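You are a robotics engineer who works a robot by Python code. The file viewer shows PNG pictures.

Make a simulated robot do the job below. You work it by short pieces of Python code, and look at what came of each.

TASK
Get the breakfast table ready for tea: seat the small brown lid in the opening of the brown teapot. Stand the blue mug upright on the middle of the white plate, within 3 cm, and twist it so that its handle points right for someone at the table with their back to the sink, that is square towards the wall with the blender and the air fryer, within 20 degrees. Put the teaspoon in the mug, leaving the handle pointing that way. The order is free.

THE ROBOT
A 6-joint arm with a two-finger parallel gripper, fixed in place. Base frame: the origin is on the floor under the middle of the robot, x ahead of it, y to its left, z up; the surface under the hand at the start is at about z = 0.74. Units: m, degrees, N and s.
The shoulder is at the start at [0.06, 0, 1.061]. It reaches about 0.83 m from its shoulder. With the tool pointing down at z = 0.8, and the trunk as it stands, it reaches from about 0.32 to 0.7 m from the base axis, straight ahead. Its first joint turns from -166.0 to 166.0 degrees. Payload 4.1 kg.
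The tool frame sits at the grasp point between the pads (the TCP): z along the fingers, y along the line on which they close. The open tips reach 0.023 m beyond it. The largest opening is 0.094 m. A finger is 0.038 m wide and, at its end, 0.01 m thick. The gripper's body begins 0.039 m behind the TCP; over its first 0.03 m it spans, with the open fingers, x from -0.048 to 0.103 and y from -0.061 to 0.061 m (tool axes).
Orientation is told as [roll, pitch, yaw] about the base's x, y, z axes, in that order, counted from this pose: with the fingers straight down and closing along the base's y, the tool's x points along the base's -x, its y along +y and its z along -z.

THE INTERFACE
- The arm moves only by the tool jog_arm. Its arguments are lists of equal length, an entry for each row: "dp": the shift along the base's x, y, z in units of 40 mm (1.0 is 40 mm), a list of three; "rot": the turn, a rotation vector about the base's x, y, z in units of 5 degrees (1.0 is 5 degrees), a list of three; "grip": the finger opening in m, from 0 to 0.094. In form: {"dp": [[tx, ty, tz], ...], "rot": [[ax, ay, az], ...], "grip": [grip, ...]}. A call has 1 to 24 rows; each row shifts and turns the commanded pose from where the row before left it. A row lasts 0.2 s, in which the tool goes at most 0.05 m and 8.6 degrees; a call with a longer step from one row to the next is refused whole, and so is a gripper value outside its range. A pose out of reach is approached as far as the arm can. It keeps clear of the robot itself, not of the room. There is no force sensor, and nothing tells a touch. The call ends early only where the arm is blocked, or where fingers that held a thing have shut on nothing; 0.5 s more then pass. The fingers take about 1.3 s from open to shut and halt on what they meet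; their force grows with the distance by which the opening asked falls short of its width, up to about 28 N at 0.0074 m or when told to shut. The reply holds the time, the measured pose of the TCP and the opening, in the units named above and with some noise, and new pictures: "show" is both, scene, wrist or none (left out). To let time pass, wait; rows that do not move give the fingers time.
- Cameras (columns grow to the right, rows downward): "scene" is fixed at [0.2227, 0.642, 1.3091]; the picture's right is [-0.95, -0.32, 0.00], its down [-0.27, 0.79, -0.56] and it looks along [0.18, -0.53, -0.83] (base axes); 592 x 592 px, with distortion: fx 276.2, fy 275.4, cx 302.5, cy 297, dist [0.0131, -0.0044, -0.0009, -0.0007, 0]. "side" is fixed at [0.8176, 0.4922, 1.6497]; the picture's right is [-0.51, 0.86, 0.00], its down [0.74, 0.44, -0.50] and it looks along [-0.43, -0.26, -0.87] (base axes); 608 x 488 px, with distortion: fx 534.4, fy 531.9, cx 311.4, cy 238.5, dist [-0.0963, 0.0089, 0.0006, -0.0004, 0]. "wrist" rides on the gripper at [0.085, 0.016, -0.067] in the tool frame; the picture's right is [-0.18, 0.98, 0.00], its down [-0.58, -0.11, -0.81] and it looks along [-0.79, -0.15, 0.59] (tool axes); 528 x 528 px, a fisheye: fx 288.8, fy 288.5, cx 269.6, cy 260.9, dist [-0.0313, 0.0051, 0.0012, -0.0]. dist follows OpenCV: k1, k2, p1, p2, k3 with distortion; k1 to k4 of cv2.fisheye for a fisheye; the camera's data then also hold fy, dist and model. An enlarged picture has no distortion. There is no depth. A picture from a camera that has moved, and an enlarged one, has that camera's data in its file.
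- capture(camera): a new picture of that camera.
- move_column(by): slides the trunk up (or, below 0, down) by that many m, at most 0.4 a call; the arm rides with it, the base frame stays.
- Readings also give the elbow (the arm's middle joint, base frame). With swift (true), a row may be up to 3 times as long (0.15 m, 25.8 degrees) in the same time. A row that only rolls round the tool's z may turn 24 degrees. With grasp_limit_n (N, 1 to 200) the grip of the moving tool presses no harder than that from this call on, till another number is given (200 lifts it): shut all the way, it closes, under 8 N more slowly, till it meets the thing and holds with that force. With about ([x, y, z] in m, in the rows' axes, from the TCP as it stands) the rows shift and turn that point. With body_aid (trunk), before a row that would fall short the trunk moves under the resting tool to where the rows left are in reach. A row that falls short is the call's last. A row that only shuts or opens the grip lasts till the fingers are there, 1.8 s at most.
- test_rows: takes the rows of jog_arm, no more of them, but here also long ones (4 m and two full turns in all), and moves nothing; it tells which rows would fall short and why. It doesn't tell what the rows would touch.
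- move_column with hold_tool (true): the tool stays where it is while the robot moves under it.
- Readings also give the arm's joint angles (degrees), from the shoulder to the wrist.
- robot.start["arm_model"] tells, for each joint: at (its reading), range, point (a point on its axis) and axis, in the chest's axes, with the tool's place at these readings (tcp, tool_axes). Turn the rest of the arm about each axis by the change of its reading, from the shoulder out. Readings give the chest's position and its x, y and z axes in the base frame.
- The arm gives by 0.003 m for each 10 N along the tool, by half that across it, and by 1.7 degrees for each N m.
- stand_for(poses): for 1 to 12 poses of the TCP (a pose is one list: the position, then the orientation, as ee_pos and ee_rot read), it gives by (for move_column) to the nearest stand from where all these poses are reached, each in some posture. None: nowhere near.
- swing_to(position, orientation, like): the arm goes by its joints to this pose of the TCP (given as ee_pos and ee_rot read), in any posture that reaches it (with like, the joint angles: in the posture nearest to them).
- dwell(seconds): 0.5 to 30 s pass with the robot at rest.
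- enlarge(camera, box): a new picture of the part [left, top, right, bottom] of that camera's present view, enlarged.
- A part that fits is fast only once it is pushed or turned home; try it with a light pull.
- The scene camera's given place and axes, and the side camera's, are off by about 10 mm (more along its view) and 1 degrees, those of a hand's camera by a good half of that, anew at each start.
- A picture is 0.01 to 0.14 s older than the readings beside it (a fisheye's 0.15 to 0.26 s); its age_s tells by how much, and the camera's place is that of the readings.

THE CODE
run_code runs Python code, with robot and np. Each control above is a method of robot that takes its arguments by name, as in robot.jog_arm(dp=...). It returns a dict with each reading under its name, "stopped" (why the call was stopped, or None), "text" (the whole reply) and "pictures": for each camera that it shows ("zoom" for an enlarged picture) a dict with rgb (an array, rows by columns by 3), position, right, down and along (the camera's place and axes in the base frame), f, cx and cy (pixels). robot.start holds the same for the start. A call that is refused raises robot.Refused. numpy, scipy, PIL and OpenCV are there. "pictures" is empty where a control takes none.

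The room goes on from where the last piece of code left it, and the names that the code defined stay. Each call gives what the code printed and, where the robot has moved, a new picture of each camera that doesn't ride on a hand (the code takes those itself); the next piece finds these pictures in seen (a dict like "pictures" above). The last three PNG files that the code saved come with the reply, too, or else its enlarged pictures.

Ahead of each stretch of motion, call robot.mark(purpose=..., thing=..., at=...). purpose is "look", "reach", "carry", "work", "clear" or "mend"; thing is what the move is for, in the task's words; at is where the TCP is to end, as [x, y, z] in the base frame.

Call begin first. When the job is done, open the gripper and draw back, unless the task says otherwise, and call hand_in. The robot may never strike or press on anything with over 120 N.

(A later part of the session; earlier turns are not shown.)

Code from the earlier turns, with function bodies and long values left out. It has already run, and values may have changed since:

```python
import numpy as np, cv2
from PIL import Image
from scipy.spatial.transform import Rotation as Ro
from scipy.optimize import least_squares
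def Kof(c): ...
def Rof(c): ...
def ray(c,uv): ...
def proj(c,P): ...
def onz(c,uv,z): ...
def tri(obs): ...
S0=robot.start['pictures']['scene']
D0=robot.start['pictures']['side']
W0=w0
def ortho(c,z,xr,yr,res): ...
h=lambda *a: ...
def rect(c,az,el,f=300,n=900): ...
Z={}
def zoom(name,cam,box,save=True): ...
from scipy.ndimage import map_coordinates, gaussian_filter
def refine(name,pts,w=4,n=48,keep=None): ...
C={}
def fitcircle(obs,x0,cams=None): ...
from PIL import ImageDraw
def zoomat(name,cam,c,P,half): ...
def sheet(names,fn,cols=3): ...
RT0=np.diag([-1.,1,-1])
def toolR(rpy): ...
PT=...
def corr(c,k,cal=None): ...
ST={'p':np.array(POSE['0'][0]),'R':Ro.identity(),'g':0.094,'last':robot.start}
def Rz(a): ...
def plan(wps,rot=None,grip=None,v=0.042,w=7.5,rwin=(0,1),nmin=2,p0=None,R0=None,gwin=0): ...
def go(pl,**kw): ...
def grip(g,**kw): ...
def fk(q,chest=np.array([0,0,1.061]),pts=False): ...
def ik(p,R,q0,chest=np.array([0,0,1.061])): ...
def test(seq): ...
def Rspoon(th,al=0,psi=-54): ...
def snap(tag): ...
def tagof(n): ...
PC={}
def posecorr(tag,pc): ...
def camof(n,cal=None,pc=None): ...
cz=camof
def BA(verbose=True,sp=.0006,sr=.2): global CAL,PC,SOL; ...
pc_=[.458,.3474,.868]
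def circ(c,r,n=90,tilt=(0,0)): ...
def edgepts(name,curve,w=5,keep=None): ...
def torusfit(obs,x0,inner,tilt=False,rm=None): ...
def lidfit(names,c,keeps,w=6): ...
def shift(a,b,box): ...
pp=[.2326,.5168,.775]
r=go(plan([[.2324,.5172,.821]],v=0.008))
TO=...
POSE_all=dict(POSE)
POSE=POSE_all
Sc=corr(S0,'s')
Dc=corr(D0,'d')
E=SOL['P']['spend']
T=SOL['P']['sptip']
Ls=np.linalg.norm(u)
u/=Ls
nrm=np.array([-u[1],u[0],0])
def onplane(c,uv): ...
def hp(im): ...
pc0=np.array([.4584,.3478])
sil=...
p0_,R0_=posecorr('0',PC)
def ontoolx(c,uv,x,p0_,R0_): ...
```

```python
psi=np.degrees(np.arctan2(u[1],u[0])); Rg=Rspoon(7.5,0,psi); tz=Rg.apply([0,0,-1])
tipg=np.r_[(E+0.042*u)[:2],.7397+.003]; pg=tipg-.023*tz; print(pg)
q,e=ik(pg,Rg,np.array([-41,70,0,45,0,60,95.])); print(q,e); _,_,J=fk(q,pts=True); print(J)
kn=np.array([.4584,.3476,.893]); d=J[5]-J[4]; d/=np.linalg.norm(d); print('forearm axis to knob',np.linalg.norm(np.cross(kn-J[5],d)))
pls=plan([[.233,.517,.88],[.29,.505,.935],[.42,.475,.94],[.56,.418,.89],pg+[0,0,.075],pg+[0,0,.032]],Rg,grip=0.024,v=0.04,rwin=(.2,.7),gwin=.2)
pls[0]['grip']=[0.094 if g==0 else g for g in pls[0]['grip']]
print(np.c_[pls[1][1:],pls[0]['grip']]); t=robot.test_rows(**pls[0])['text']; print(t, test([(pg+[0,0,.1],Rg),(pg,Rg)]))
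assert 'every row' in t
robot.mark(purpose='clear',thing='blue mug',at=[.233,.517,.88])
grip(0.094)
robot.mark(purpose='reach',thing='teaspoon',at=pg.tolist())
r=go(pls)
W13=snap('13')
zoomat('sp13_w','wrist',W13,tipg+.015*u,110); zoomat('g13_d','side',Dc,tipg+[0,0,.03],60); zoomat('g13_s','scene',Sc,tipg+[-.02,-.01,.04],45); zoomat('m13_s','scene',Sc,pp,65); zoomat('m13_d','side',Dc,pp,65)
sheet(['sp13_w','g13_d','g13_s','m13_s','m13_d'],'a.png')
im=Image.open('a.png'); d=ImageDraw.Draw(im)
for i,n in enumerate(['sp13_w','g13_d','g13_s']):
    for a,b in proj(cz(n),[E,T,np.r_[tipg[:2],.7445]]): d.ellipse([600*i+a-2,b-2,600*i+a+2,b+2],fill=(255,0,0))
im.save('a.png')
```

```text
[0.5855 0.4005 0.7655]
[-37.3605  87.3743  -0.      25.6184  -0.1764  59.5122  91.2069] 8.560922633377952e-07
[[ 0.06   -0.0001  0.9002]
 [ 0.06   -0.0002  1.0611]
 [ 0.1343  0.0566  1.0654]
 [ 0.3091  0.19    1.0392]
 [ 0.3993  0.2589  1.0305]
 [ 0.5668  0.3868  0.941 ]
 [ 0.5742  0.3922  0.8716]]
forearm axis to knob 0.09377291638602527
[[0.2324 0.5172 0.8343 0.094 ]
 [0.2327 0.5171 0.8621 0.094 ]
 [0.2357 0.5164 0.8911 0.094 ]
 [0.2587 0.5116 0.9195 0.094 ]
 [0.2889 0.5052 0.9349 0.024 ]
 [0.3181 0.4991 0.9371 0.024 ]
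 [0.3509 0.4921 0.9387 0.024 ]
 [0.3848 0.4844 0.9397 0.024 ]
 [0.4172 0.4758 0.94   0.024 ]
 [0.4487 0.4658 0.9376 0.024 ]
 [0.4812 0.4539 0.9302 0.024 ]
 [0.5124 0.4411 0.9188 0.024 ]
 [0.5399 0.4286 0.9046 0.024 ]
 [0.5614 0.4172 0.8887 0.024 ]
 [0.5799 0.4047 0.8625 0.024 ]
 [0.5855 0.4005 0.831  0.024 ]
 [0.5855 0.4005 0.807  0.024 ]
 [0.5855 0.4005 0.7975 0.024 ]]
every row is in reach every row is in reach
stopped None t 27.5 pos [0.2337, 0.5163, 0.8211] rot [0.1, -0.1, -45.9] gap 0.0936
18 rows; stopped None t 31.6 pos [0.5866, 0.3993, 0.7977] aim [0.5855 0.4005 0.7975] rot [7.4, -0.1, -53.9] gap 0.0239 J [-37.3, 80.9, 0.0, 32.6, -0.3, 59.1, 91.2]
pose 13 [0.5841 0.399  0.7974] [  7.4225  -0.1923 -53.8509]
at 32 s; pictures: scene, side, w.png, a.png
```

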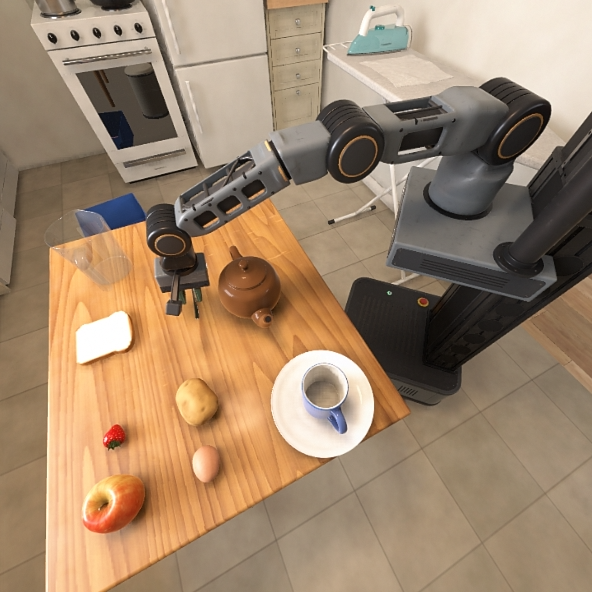

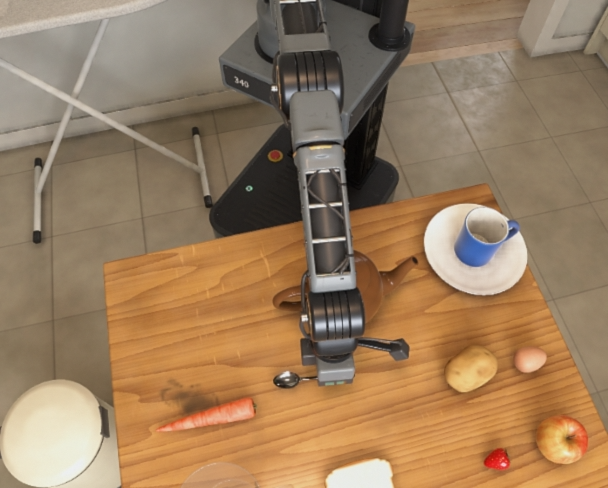

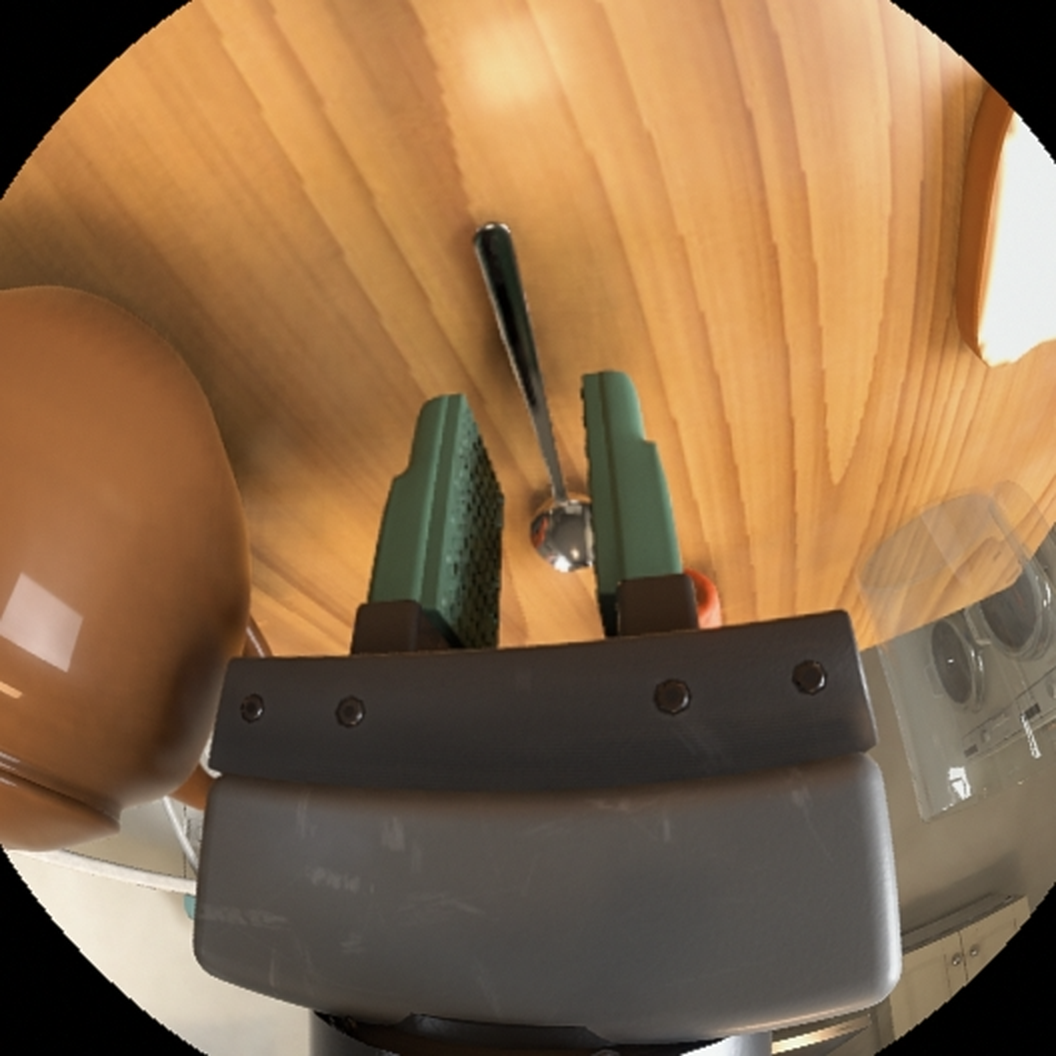

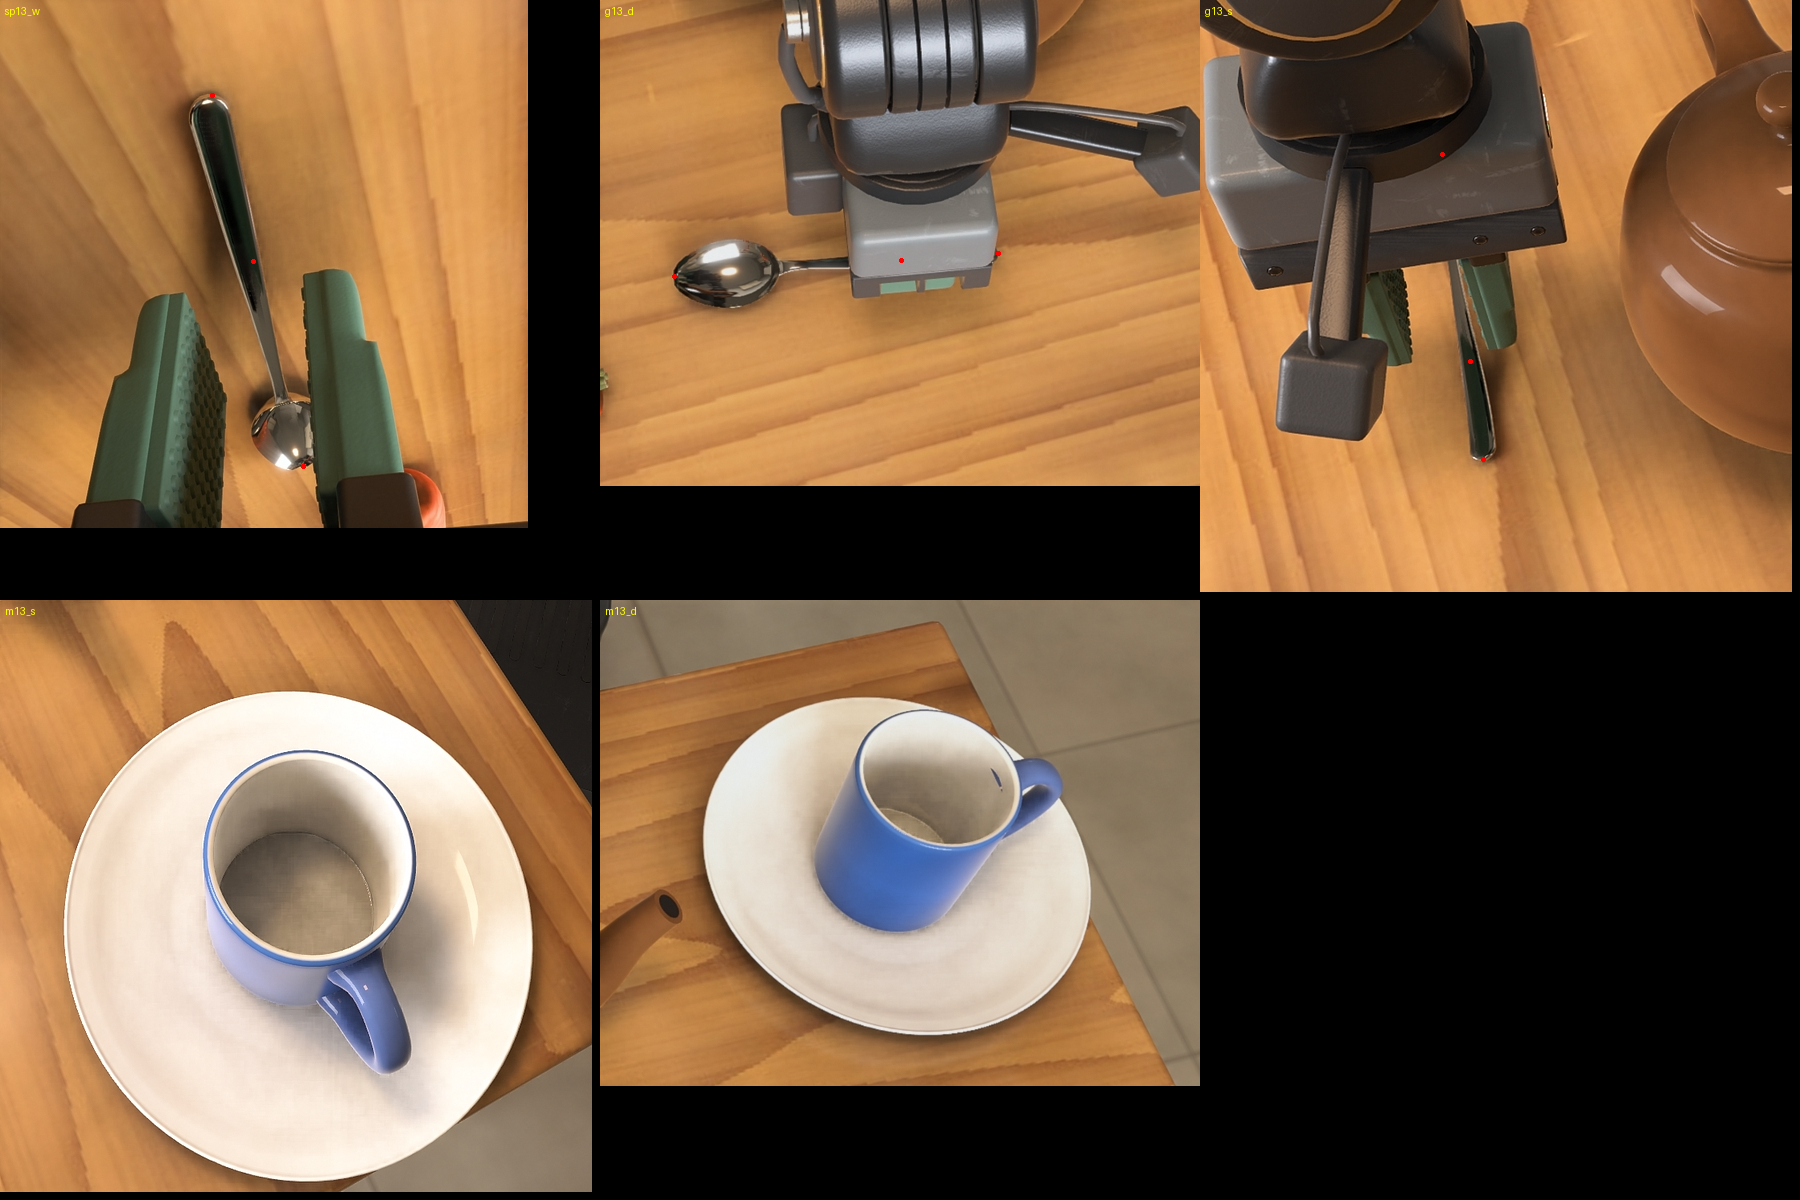

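```python
r=go(plan([pg+[0,.0003,-.0005]],grip=0.020,v=0.011))
W14=snap('14')
zoomat('sp14_w','wrist',W14,tipg,110); zoomat('g14_d','side',Dc,tipg+[0,0,.03],60); zoomat('g14_s','scene',Sc,tipg+[-.02,-.01,.04],45)
sheet(['sp14_w','g14_d','g14_s'],'w.png'); print(fk(r['joint angles'])[0])
print('spoon',shift('g13_d','g14_d',(65,230,190,315)),'pot',shift('g13_s','g14_s',(450,250,530,330)))
```

```text
5 rows; stopped None t 32.9 pos [0.585, 0.399, 0.7645] aim [0.5855 0.4008 0.765 ] rot [7.4, -0.1, -53.9] gap 0.0198 J [-37.4, 87.3, 0.0, 25.8, -0.3, 59.6, 91.4]
pose 14 [0.584  0.3994 0.7667] [  7.3694  -0.2475 -53.7423]
[0.5849 0.4001 0.7652]
spoon (0, 0, 0.99) pot (0, 0, 0.93)
at 33 s; pictures: scene, side, w.png
```

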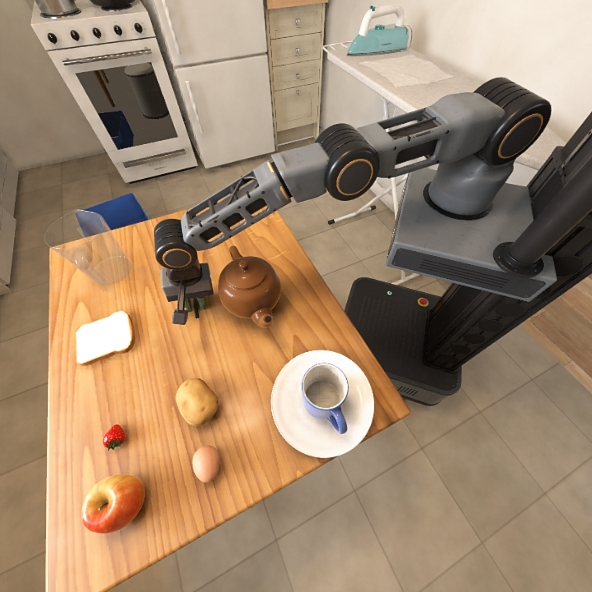

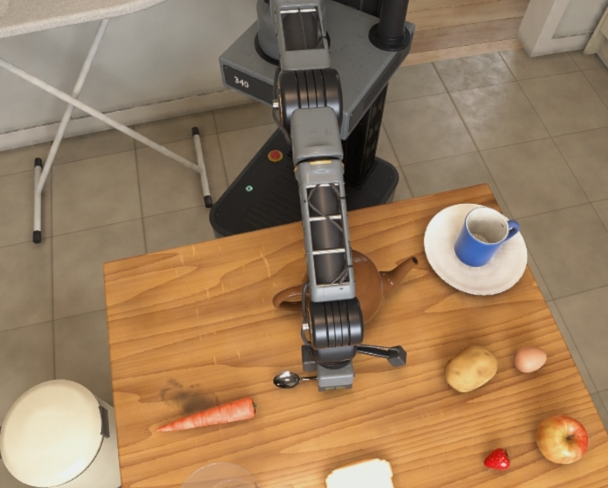

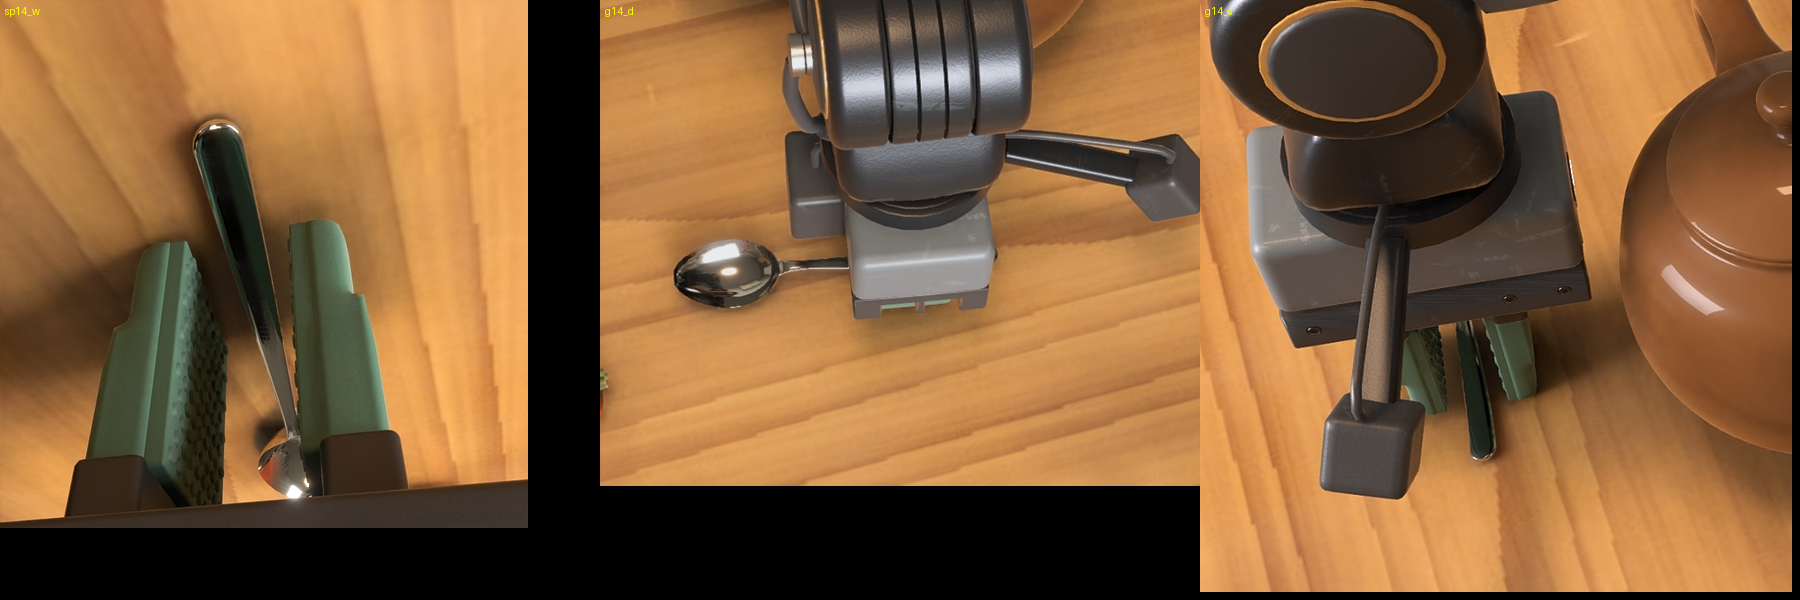

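```python
r=grip(0.0,grasp_limit_n=15)
W15=snap('15')
zoomat('sp15_w','wrist',W14,tipg,110); zoomat('g15_d','side',Dc,tipg+[0,0,.03],60); zoomat('g15_s','scene',Sc,tipg+[-.02,-.01,.04],45)
sheet(['sp15_w','g15_d','g15_s'],'w.png'); print(fk(r['joint angles'])[0])
print('spoon',shift('g13_d','g15_d',(65,230,190,315)))
M={'m13_s':refine('m13_s',[(207,255),(308,152),(413,260),(312,359),(235,184),(385,185),(383,331),(238,330)],w=2.5),'m13_d':refine('m13_d',[(260,168),(325,111),(420,192),(355,247),(280,126),(385,132),(402,232),(290,222)],w=2.5)}
mf=fitcircle(M,[.233,.517,.842,.038],{n:cz(n) for n in M}); print('mug',mf)
Mi={'m13_s':np.array([(222,280),(250,243),(295,232),(340,247),(367,280),(374,320)]),'m13_d':np.array([(284,208),(305,212),(325,224),(342,242)])}
print('floor',fitcircle(Mi,[.233,.517,.752,.035],{n:cz(n) for n in M}))
```

```text
stopped None t 34.2 pos [0.5851, 0.3994, 0.7642] rot [7.4, -0.1, -53.9] gap 0.0076
pose 15 [0.5841 0.3997 0.7664] [  7.343   -0.2557 -53.746 ]
[0.5856 0.4007 0.7659]
spoon (2, -7, 0.89)
mug (array([0.2332, 0.5157, 0.8422, 0.038 ]), np.float64(0.0005233371104258383))
floor (array([0.2327, 0.515 , 0.752 , 0.034 ]), np.float64(0.00028094573350027636))
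at 34 s; pictures: scene, side, w.png
```

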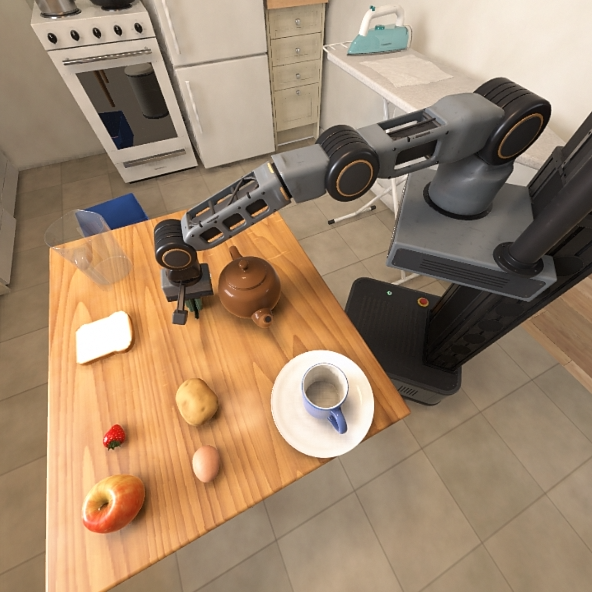

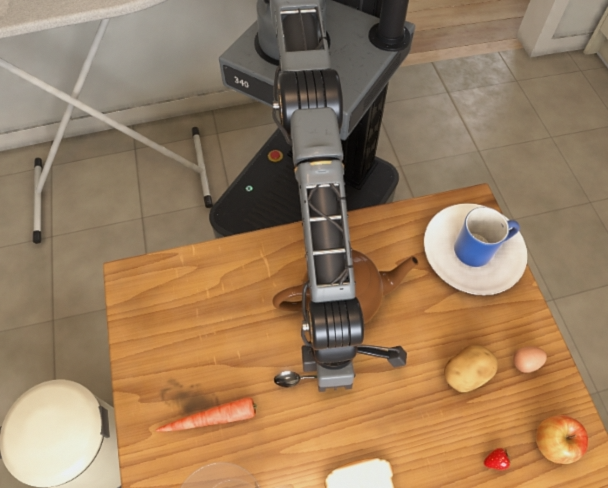

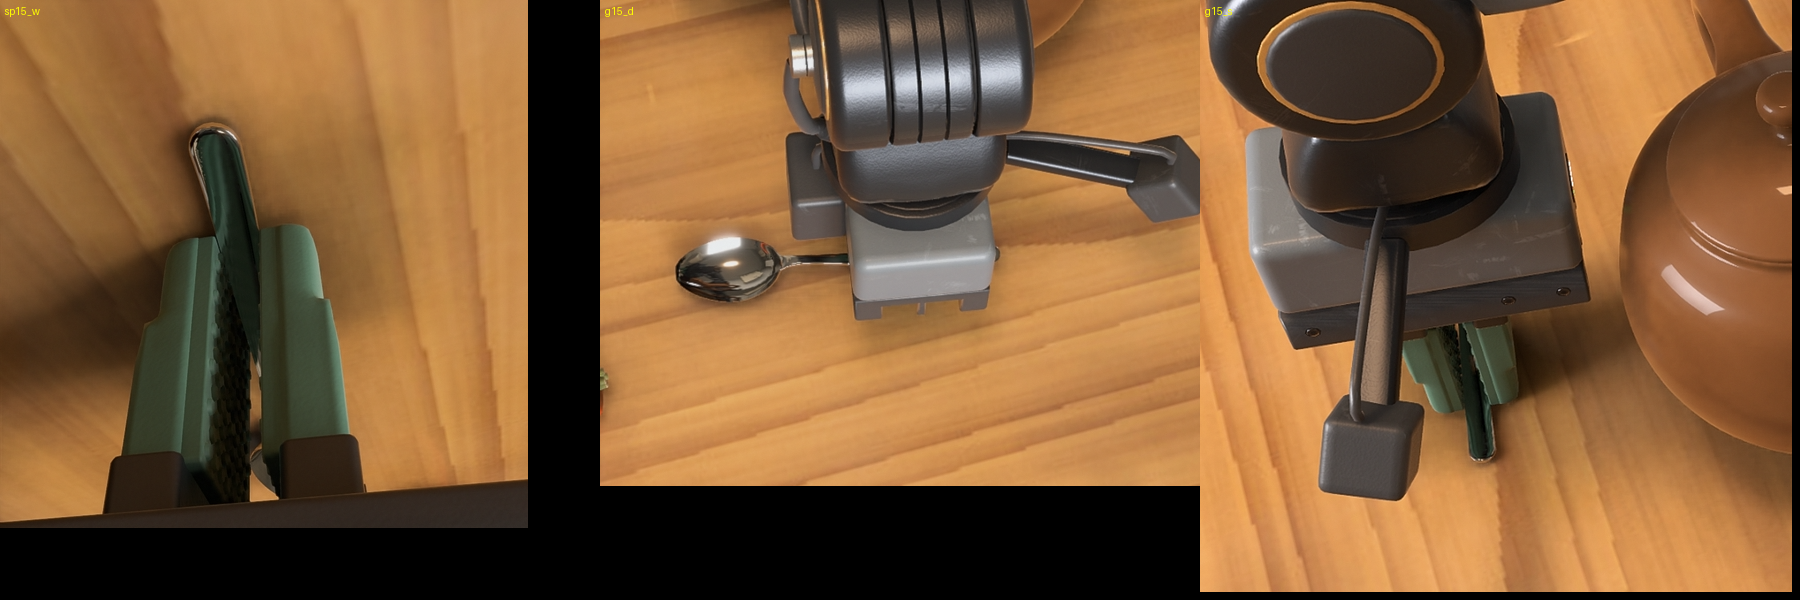

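```python
print('box',ontoolx(cz('g_d'),[(211,258),(310,296),(258,280)],-.048,p0_,R0_))
pz,Rz_=posecorr('2',PC); nub=tri([(cz('g2_d'),(351,292)),(cz('g2_s'),(138,235))]); print('nub',(nub[0]-pz)@Rz_,nub[1])
def boxpts(x,y,z,st=.003):
    g=[np.linspace(a,b,max(2,int((b-a)/st)+1)) for a,b in(x,y,z)]; P=np.array(np.meshgrid(*g,indexing='ij')).reshape(3,-1).T
    m=np.zeros(len(P),bool)
    for i in range(3): m|=(P[:,i]==g[i][0])|(P[:,i]==g[i][-1])
    return P[m]
def toolpts(g):
    return np.vstack([boxpts((-.019,.019),(-g/2-.010,g/2+.010),(.008,.023)),boxpts((-.019,.019),(-g/2-.0135,g/2+.0135),(-.028,.008)),boxpts((-.02,.02),(-g/2-.016,g/2+.016),(-.04,-.028)),boxpts((-.0265,.0265),(-.047,.047),(-.095,-.039)),boxpts((-.048,-.026),(-.017,.017),(-.09,-.047))])
ss=np.array([0,.012,.023,.033,.047,.064,.08,.091,.1,.113,.126,.135,.139]); zz=np.array([.741,.7405,.7405,.742,.7454,.7493,.7523,.7528,.752,.752,.7515,.751,.751]); ww=np.array([.003,.0045,.0045,.0045,.004,.003,.002,.002,.011,.0145,.012,.007,.003])
SP=np.vstack([np.c_[.042-ss,k*ww,.023-(zz-.7425)] for k in(-1,0,1)]+[[[.042-.113,0,.023+.0028],[.042-.128,0,.022],[.042-.1,0,.021]]])
MC=mf[0][:2]; RIM=.843; FL=.752
def mugdist(P,floor=False):
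    rr=np.linalg.norm(P[:,:2]-MC,axis=1); dr=np.maximum(np.abs(rr-.037)-.003,-1); dz=P[:,2]-RIM
    d=np.where(dz>0,np.hypot(np.maximum(dr,0),dz),dr); return d.min()
TPT=toolpts(.016); ah=np.array([np.cos(np.radians(134)),np.sin(np.radians(134)),0])
for phi in (40,45,50,55,60,65,70):
    R=Rz(-46)*Ro.from_euler('y',phi,degrees=True); Rt=R.as_matrix()@RT0; A=TPT@Rt.T;B=SP@Rt.T; best=None
    for a in np.arange(-.03,.03,.001):
        for z in np.arange(.83,.90,.001):
            p=np.r_[MC,z]+a*ah
            if best and z>=best[1]: break
            if mugdist(B+p)>.001 and np.linalg.norm((B+p)[12,:2]-MC)<.034 and mugdist(A+p)>.004: best=(a,z,(B+p)[:,2].min()-FL);break
    print(phi,np.round(best,4) if best else None)
```

```text
box [[-0.048  -0.0146 -0.0483]
 [-0.048   0.0165 -0.0493]
 [-0.048   0.0006 -0.0474]]
nub [-0.0467  0.007  -0.0448] [0.0, 0.0]
40 None
45 [0.026  0.877  0.0462]
50 [0.019  0.874  0.0384]
55 [0.011  0.866  0.0262]
60 [0.004  0.855  0.0117]
65 [0.003 0.855 0.009]
70 [0.001  0.858  0.0099]
at 34 s; pictures: none, as the robot has not moved
```

```python
Rin=Rz(-53)*Ro.from_euler('y',65,degrees=True); ah=np.array([np.cos(np.radians(127)),np.sin(np.radians(127)),0])
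ph=np.r_[MC,.958]+.014*ah; pin=np.r_[MC,.856]+.003*ah
plc=plan([[.584,.403,.83],[.555,.43,.915],[.45,.485,.98],[.30,.52,.988],ph],Rin,v=0.034,w=6,rwin=(.2,.93))
q=np.array(ST['last']['joint angles']); spout=SOL['P']['spout']
for p,R in zip(plc[1],plc[2]):
    q,e=ik(p,R,q); _,Rt,J=fk(q,pts=True); B=SP@Rt.T+p; A=TPT@Rt.T+p; AB=np.vstack([A,B])
    print(p,q.round(0),round(e,3),'pot',round(np.linalg.norm(AB-[.4584,.3478,.8],axis=1).min()-.071,3),'spout',round(np.linalg.norm(AB-spout,axis=1).min(),3),'mug',round(mugdist(AB),3))
t=robot.test_rows(**plc[0])['text']; print(t); assert 'every row' in t and len(plc[0]['dp'])<=24
robot.mark(purpose='carry',thing='teaspoon',at=pin.tolist())
r=go(plc)
W16=snap('16'); ps_=np.r_[MC,.885]
zoomat('sp16_w','wrist',W14,tipg,110); zoomat('g16_d','side',Dc,ps_,65); zoomat('g16_s','scene',Sc,ps_,65)
sheet(['sp16_w','g16_d','g16_s'],'a.png')
im=Image.open('a.png'); d=ImageDraw.Draw(im)
for i,n in enumerate(['sp16_w','g16_d','g16_s']):
    for a,b in proj(cz(n),SP@POSE['16'][1].T+POSE['16'][0]): d.ellipse([600*i+a-1,b-1,600*i+a+1,b+1],fill=(255,0,0))
im.save('a.png')
```

```text
[0.5855 0.4008 0.765 ] [-37.  88.  -0.  25.  -0.  60.  91.] 0.0 pot 0.01 spout 0.158 mug 0.277
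[0.5855 0.4009 0.7766] [-37.  85.   0.  28.  -0.  59.  91.] 0.0 pot 0.012 spout 0.159 mug 0.277
[0.585  0.4016 0.8021] [-37.  81.   0.  32.  -0.  59.  91.] 0.0 pot 0.018 spout 0.16 mug 0.278
[0.5839 0.4031 0.8321] [-38.  76.   0.  35.  -0.  61.  92.] 0.0 pot 0.034 spout 0.161 mug 0.278
[0.5784 0.409  0.8626] [-38.  73.   0.  38.  -0.  62.  92.] 0.0 pot 0.053 spout 0.16 mug 0.275
[0.5677 0.4192 0.8919] [-39.  69.   0.  39.   4.  65.  91.] 0.0 pot 0.062 spout 0.161 mug 0.272
[0.5546 0.4303 0.9156] [-39.  67.  -0.  40.  10.  67.  89.] 0.0 pot 0.071 spout 0.163 mug 0.264
[0.5373 0.4422 0.9354] [-39.  64.  -0.  43.  15.  68.  88.] 0.0 pot 0.079 spout 0.153 mug 0.251
[0.514  0.4559 0.9539] [-40.  60.  -0.  47.  21.  67.  86.] 0.0 pot 0.08 spout 0.145 mug 0.235
[0.4873 0.4696 0.969 ] [-41.  56.  -0.  52.  26.  66.  85.] 0.0 pot 0.077 spout 0.139 mug 0.218
[0.4596 0.4815 0.9784] [-42.  53.  -0.  58.  32.  65.  83.] 0.0 pot 0.074 spout 0.127 mug 0.2
[0.4324 0.4907 0.9818] [-44.  50.   0.  64.  39.  63.  80.] 0.0 pot 0.073 spout 0.111 mug 0.183
[0.403  0.4992 0.9842] [-45.  48.   0.  70.  46.  61.  76.] 0.0 pot 0.078 spout 0.088 mug 0.162
[0.3723 0.5069 0.9861] [-46.  46.   0.  76.  53.  60.  71.] 0.0 pot 0.092 spout 0.068 mug 0.141
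[0.3412 0.5135 0.9873] [-48.  44.   0.  81.  61.  59.  66.] 0.0 pot 0.113 spout 0.062 mug 0.113
[0.3107 0.5186 0.988 ] [-50.  42.  -0.  86.  69.  59.  61.] 0.0 pot 0.137 spout 0.076 mug 0.085
[0.2815 0.5222 0.9854] [-52.  41.  -0.  91.  76.  60.  55.] 0.0 pot 0.162 spout 0.099 mug 0.059
[0.2529 0.5251 0.9738] [-54.  42.  -0.  95.  84.  61.  49.] 0.0 pot 0.167 spout 0.124 mug 0.037
[0.2324 0.5265 0.9624] [-56.  42.  -0.  98.  87.  59.  46.] 0.0 pot 0.172 spout 0.123 mug 0.029
[0.2247 0.5269 0.958 ] [-57.  42.  -0.  99.  88.  59.  44.] 0.0 pot 0.174 spout 0.124 mug 0.029
every row is in reach
19 rows; stopped None t 38.4 pos [0.2229, 0.5267, 0.957] aim [0.2247 0.5269 0.958 ] rot [0.1, 65.1, -53.1] gap 0.0 J [-56.9, 41.6, 0.0, 99.4, 88.4, 58.5, 43.9]
pose 16 [0.223  0.5247 0.9559] [ -0.0191  65.1004 -53.1343]
at 38 s; pictures: scene, side, w.png, a.png
```

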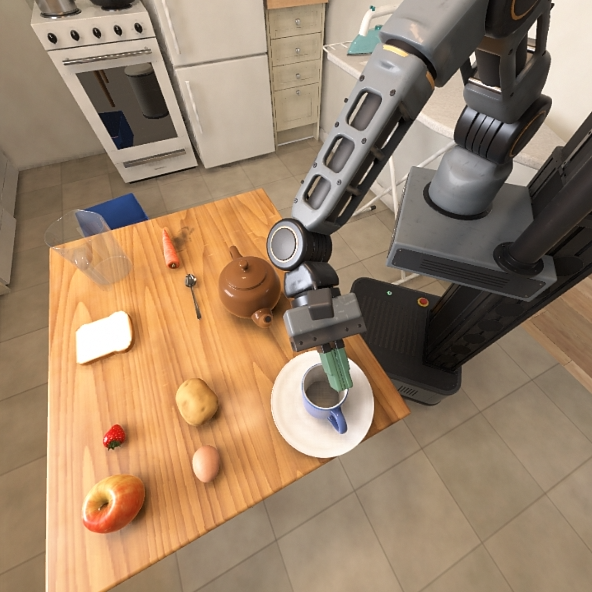

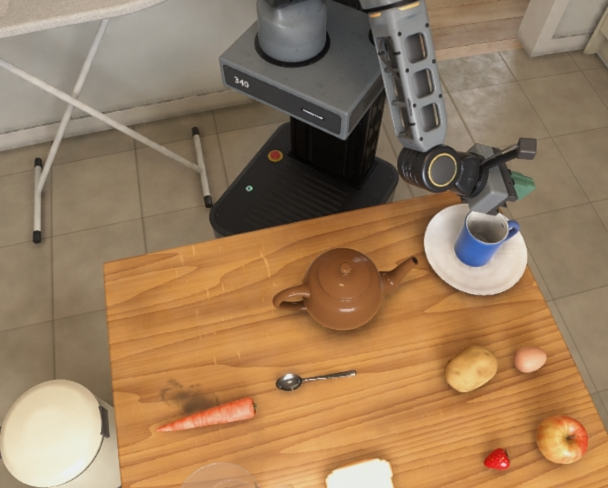

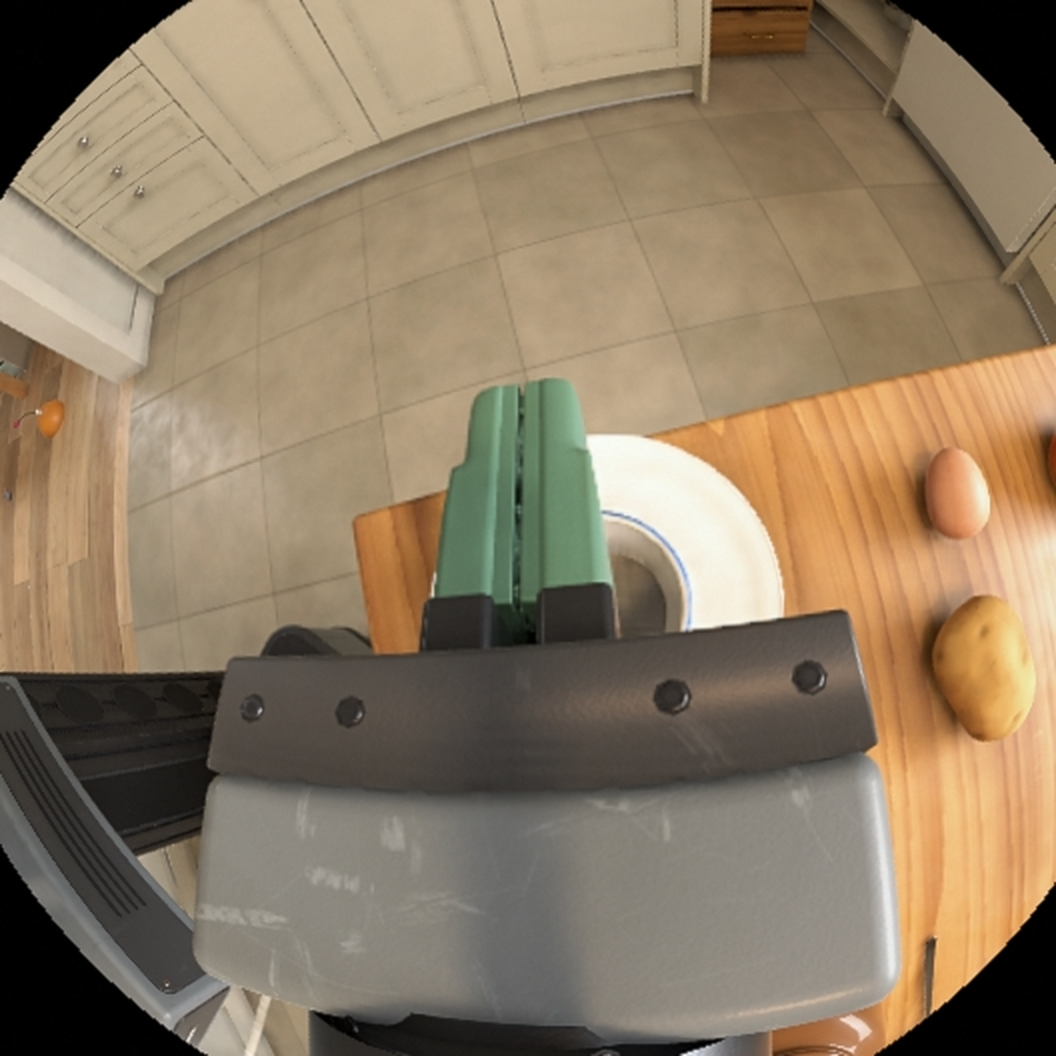

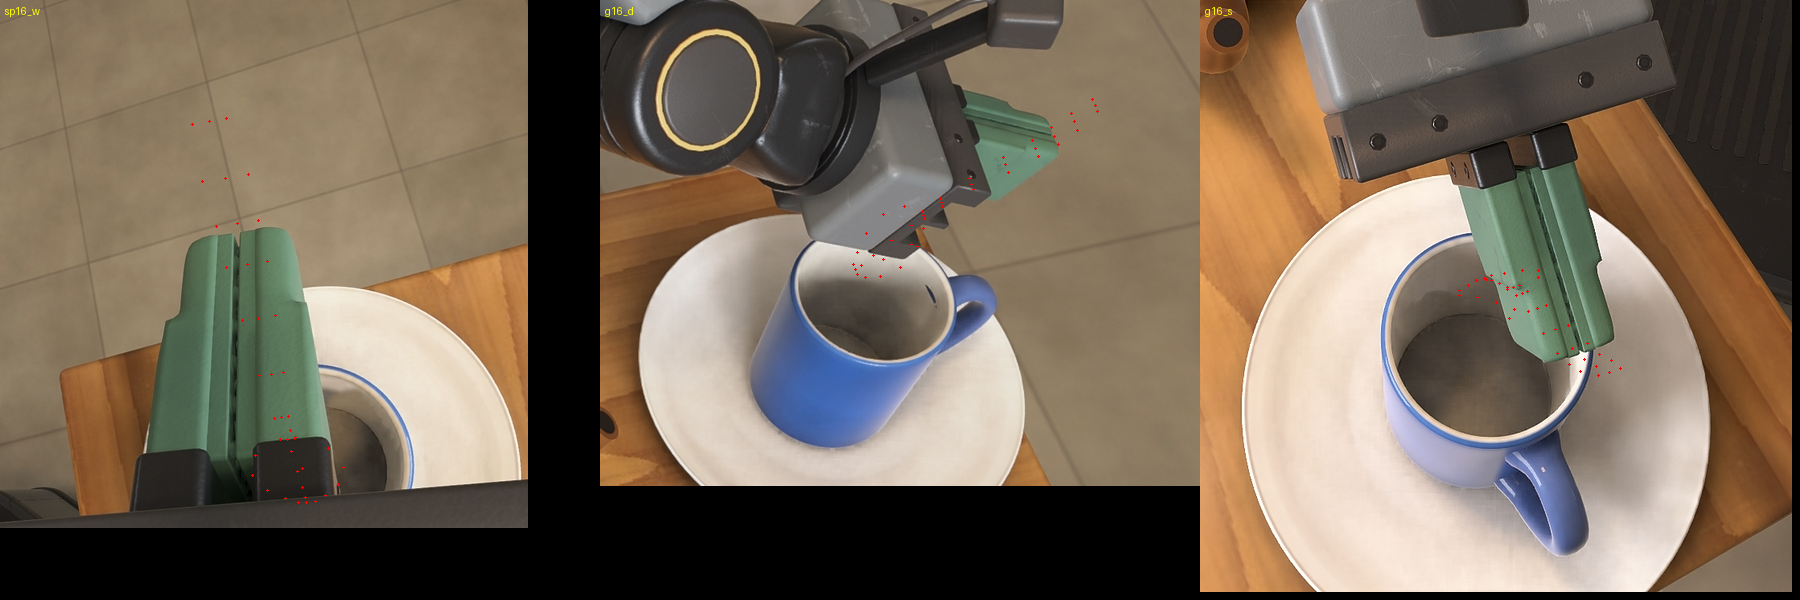

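```python
zoom('spc_d','side',[265,340,365,420],False); zoom('spc_s','scene',[163,265,223,325],False); zoomat('pot16_d','side',Dc,pc_,50)
sheet(['spc_d','spc_s','pot16_d'],'a.png')
```

```text
at 38 s; pictures: a.png
```

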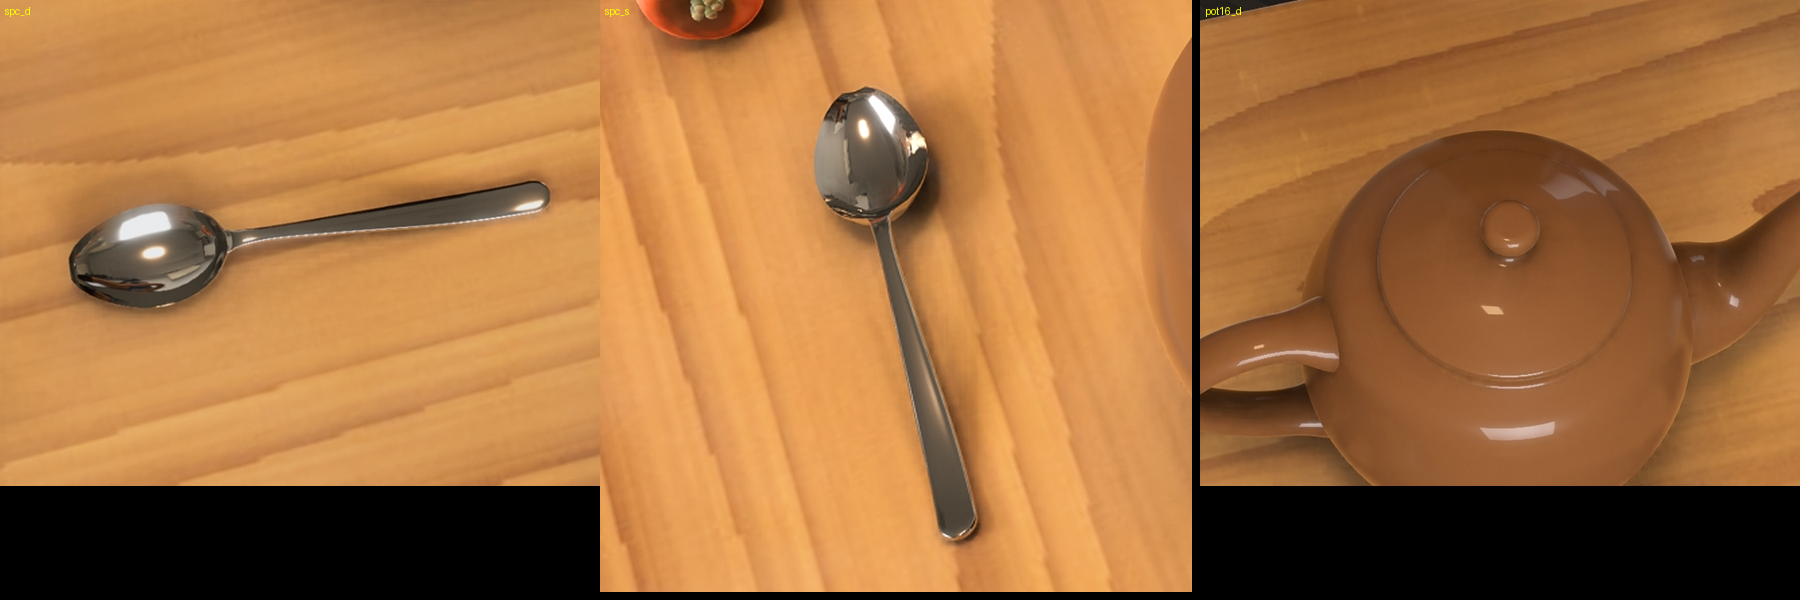

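```python
def toolfix(tag,scr,wobs):
    p,R=POSE[tag]; t=SOL['t']
    def f(d):
        r=[]
        for n,uv,pt in scr:
            c=cz(n); dd=ray(c,uv)[0]; v=p+d+R@np.array(pt(t))-c['position']; r+=list(v-dd*(v@dd))
        for n,uv,P in wobs:
            c=cz(n); dd=ray(c,uv)[0]; v=P-c['position']-d; r+=list(v-dd*(v@dd))
        return np.array(r)*1000
    s=least_squares(f,np.zeros(3),x_scale=.001); return p+s.x,np.abs(s.fun).max()
print('grasp pose',toolfix('14',[('g14_s',(114,330),lambda t:[t[3],t[4],t[6]]),('g14_s',(309,298),lambda t:[t[3],-t[5],t[6]]),('g14_s',(364,290),lambda t:[t[3],-t[4],t[6]])],[('sp14_w',(217,120),E)]))
E2,e1=tri([(cz('spc_d'),(549,194)),(cz('spc_s'),(360,540))]);T2,e2=tri([(cz('spc_d'),(70,267)),(cz('spc_s'),(257,89))]);print(E2,e1,T2,e2)
u2=(T2-E2);u2[2]=0;u2/=np.linalg.norm(u2);n2=np.array([-u2[1],u2[0],0]);psi2=np.degrees(np.arctan2(u2[1],u2[0]));print(psi2)
prof=np.array([[.74,.045],[.75,.0527],[.76,.0579],[.77,.0614],[.78,.0651],[.79,.0684],[.8,.0699],[.81,.0683],[.82,.0659],[.83,.0635],[.84,.0598],[.85,.0547],[.86,.045],[.872,.012],[.893,.01]])
zf=np.linspace(.74,.893,150); rf_=np.interp(zf,prof[:,0],prof[:,1])
def potdist(P):
    rr=np.linalg.norm(P[:,:2]-pc0,axis=1); return np.hypot(rr[:,None]-rf_,P[:,2:3]-zf).min()
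for al,s0 in((0,.05),(15,.057),(25,.06),(30,.062),(35,.064)):
    for th in (7,8,9,10,11,12,13):
        R=Rspoon(th,al,psi2); Rt=R.as_matrix()@RT0; corner=np.r_[(E2+s0*u2)[:2],.7397+.002]; p=corner-Rt@[.019,0,.023]
        q,e=ik(p,R,np.array([-41,70,0,45,0,60,95.]))
        if e<1e-4 and q[3]>22:
            _,_,J=fk(q,pts=True); d=J[5]-J[4]; d/=np.linalg.norm(d)
            print(al,th,p,q.round(0),'pot',round(potdist(TPT@Rt.T+p),4),'knob',round(np.linalg.norm(np.cross(kn-J[5],d)),3),'cam',p+Rt@[.103,.016,-.045]); break
```

```text
grasp pose (array([0.584 , 0.4011, 0.767 ]), np.float64(0.7551351907504542))
[0.557  0.4356 0.7407] [0.0002, 0.0002] [0.6475 0.33   0.7502] [0.0002, 0.0002]
-49.40394594015917
0 7 [0.5998 0.3814 0.7645] [-35.  89.  -0.  22.   1.  62.  84.] pot 0.0173 knob 0.102 cam [0.5407 0.4664 0.8111]
15 7 [0.5997 0.3808 0.7686] [-39.  87.   0.  26. -17.  60.  97.] pot 0.0123 knob 0.087 cam [0.5379 0.4742 0.7873]
25 8 [0.5979 0.3818 0.7703] [-42.  88.   0.  26. -29.  61. 106.] pot 0.0078 knob 0.077 cam [0.5371 0.4777 0.7698]
30 9 [0.5971 0.3818 0.7708] [-43.  88.  -0.  27. -35.  62. 111.] pot 0.0056 knob 0.074 cam [0.5379 0.4782 0.7609]
35 10 [0.5963 0.3819 0.771 ] [-44.  90.  -0.  26. -40.  64. 115.] pot 0.004 knob 0.071 cam [0.5395 0.4783 0.7519]
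at 38 s; pictures: none, as the robot has not moved
```

```python
Rg=Rspoon(8,20,psi2); Rtg=Rg.as_matrix()@RT0; s0=.054
corner=np.r_[(E2+s0*u2)[:2],.7397+.0015]; pg=corner-Rtg@[.019,0,.023]; print(pg,'pot',potdist(TPT@Rtg.T+pg))
pl2=plan([[.32,.512,.965],[.46,.478,.955],[.565,.415,.895],pg+[0,0,.07],pg+[0,0,.022]],Rg,grip=0.02,v=0.04,w=7.5,rwin=(0,.8))
q=np.array(ST['last']['joint angles'])
for p,R in zip(pl2[1],pl2[2]):
    q,e=ik(p,R,q); _,Rt,J=fk(q,pts=True); A=TPT@Rt.T+p
    print(p,q.round(0),round(e,3),'pot',round(potdist(A),3),'spout',round(np.linalg.norm(A-spout,axis=1).min(),3),'mug',round(mugdist(A),3),'wrist-knob',round(np.linalg.norm(J[5]-kn),3))
t=robot.test_rows(**pl2[0])['text']; t2=test([(pg+[-.05,0,.15],Rg),(pg-[0,0,.003],Rg)]); print(t,t2); assert 'every row' in t and 'every row' in t2 and len(pl2[0]['dp'])<=24
robot.mark(purpose='mend',thing='teaspoon',at=pg.tolist())
r=go(pl2,grasp_limit_n=200)
W17=snap('17')
zoomat('sp17_w','wrist',W17,corner,125); zoomat('g17_d','side',Dc,tipg+[0,0,.03],60); zoomat('g17_s','scene',Sc,tipg+[-.02,-.01,.04],45)
sheet(['sp17_w','g17_d','g17_s'],'a.png')
im=Image.open('a.png'); d=ImageDraw.Draw(im)
for i,n in enumerate(['sp17_w','g17_d','g17_s']):
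    for a,b in proj(cz(n),[E2,T2]): d.ellipse([600*i+a-2,b-2,600*i+a+2,b+2],fill=(255,0,0))
im.save('a.png')
```

```text
[0.5957 0.3845 0.769 ] pot 0.008130934362380592
[0.2247 0.5269 0.958 ] [-57.  42.  -0.  99.  88.  59.  44.] 0.0 pot 0.171 spout 0.124 mug 0.088 wrist-knob 0.202
[0.2365 0.5254 0.9595] [-56.  41.   0.  97.  84.  57.  47.] 0.0 pot 0.167 spout 0.123 mug 0.089 wrist-knob 0.203
[0.263  0.5217 0.9623] [-54.  41.  -0.  94.  76.  55.  54.] 0.0 pot 0.159 spout 0.118 mug 0.091 wrist-knob 0.206
[0.2951 0.5165 0.9644] [-52.  41.  -0.  89.  65.  54.  62.] 0.0 pot 0.154 spout 0.114 mug 0.092 wrist-knob 0.212
[0.3272 0.5106 0.965 ] [-51.  43.  -0.  84.  54.  53.  69.] 0.0 pot 0.144 spout 0.115 mug 0.1 wrist-knob 0.221
[0.3599 0.5043 0.9641] [-50.  44.  -0.  78.  44.  54.  76.] 0.0 pot 0.134 spout 0.102 mug 0.119 wrist-knob 0.229
[0.3926 0.4972 0.9621] [-48.  47.   0.  72.  34.  56.  82.] 0.0 pot 0.122 spout 0.093 mug 0.139 wrist-knob 0.237
[0.4245 0.4892 0.9593] [-47.  50.  -0.  66.  25.  58.  87.] 0.0 pot 0.11 spout 0.097 mug 0.159 wrist-knob 0.244
[0.4545 0.48   0.9558] [-47.  53.   0.  59.  16.  61.  91.] 0.0 pot 0.096 spout 0.111 mug 0.182 wrist-knob 0.249
[0.4827 0.4683 0.9495] [-46.  56.   0.  54.   8.  63.  94.] 0.0 pot 0.084 spout 0.12 mug 0.205 wrist-knob 0.249
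[0.5104 0.4533 0.9372] [-45.  60.  -0.  49.   0.  64.  96.] 0.0 pot 0.073 spout 0.132 mug 0.23 wrist-knob 0.241
[0.5361 0.4368 0.9207] [-44.  63.   0.  46.  -7.  65.  98.] 0.0 pot 0.066 spout 0.144 mug 0.244 wrist-knob 0.227
[0.5582 0.4205 0.902 ] [-44.  67.   0.  43. -15.  65. 101.] 0.0 pot 0.059 spout 0.147 mug 0.257 wrist-knob 0.208
[0.5769 0.4041 0.8812] [-43.  70.   0.  41. -23.  64. 103.] 0.0 pot 0.053 spout 0.155 mug 0.267 wrist-knob 0.187
[0.5928 0.3877 0.8544] [-41.  73.  -0.  40. -23.  61. 102.] 0.0 pot 0.036 spout 0.163 mug 0.277 wrist-knob 0.164
[0.5957 0.3845 0.8248] [-41.  77.   0.  37. -23.  60. 103.] 0.0 pot 0.022 spout 0.157 mug 0.273 wrist-knob 0.143
[0.5957 0.3845 0.8006] [-41.  81.   0.  35. -24.  59. 103.] 0.0 pot 0.015 spout 0.151 mug 0.27 wrist-knob 0.128
[0.5957 0.3845 0.791 ] [-41.  82.  -0.  33. -24.  59. 103.] 0.0 pot 0.013 spout 0.15 mug 0.269 wrist-knob 0.122
every row is in reach every row is in reach
17 rows; stopped None t 42.2 pos [0.597, 0.3861, 0.7916] aim [0.5957 0.3845 0.791 ] rot [8.6, -19.8, -52.3] gap 0.0198 J [-40.9, 82.7, 0.0, 32.1, -23.4, 59.4, 102.7]
pose 17 [0.5972 0.3846 0.7906] [  8.538  -19.8173 -52.2062]
at 42 s; pictures: scene, side, w.png, a.png
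```

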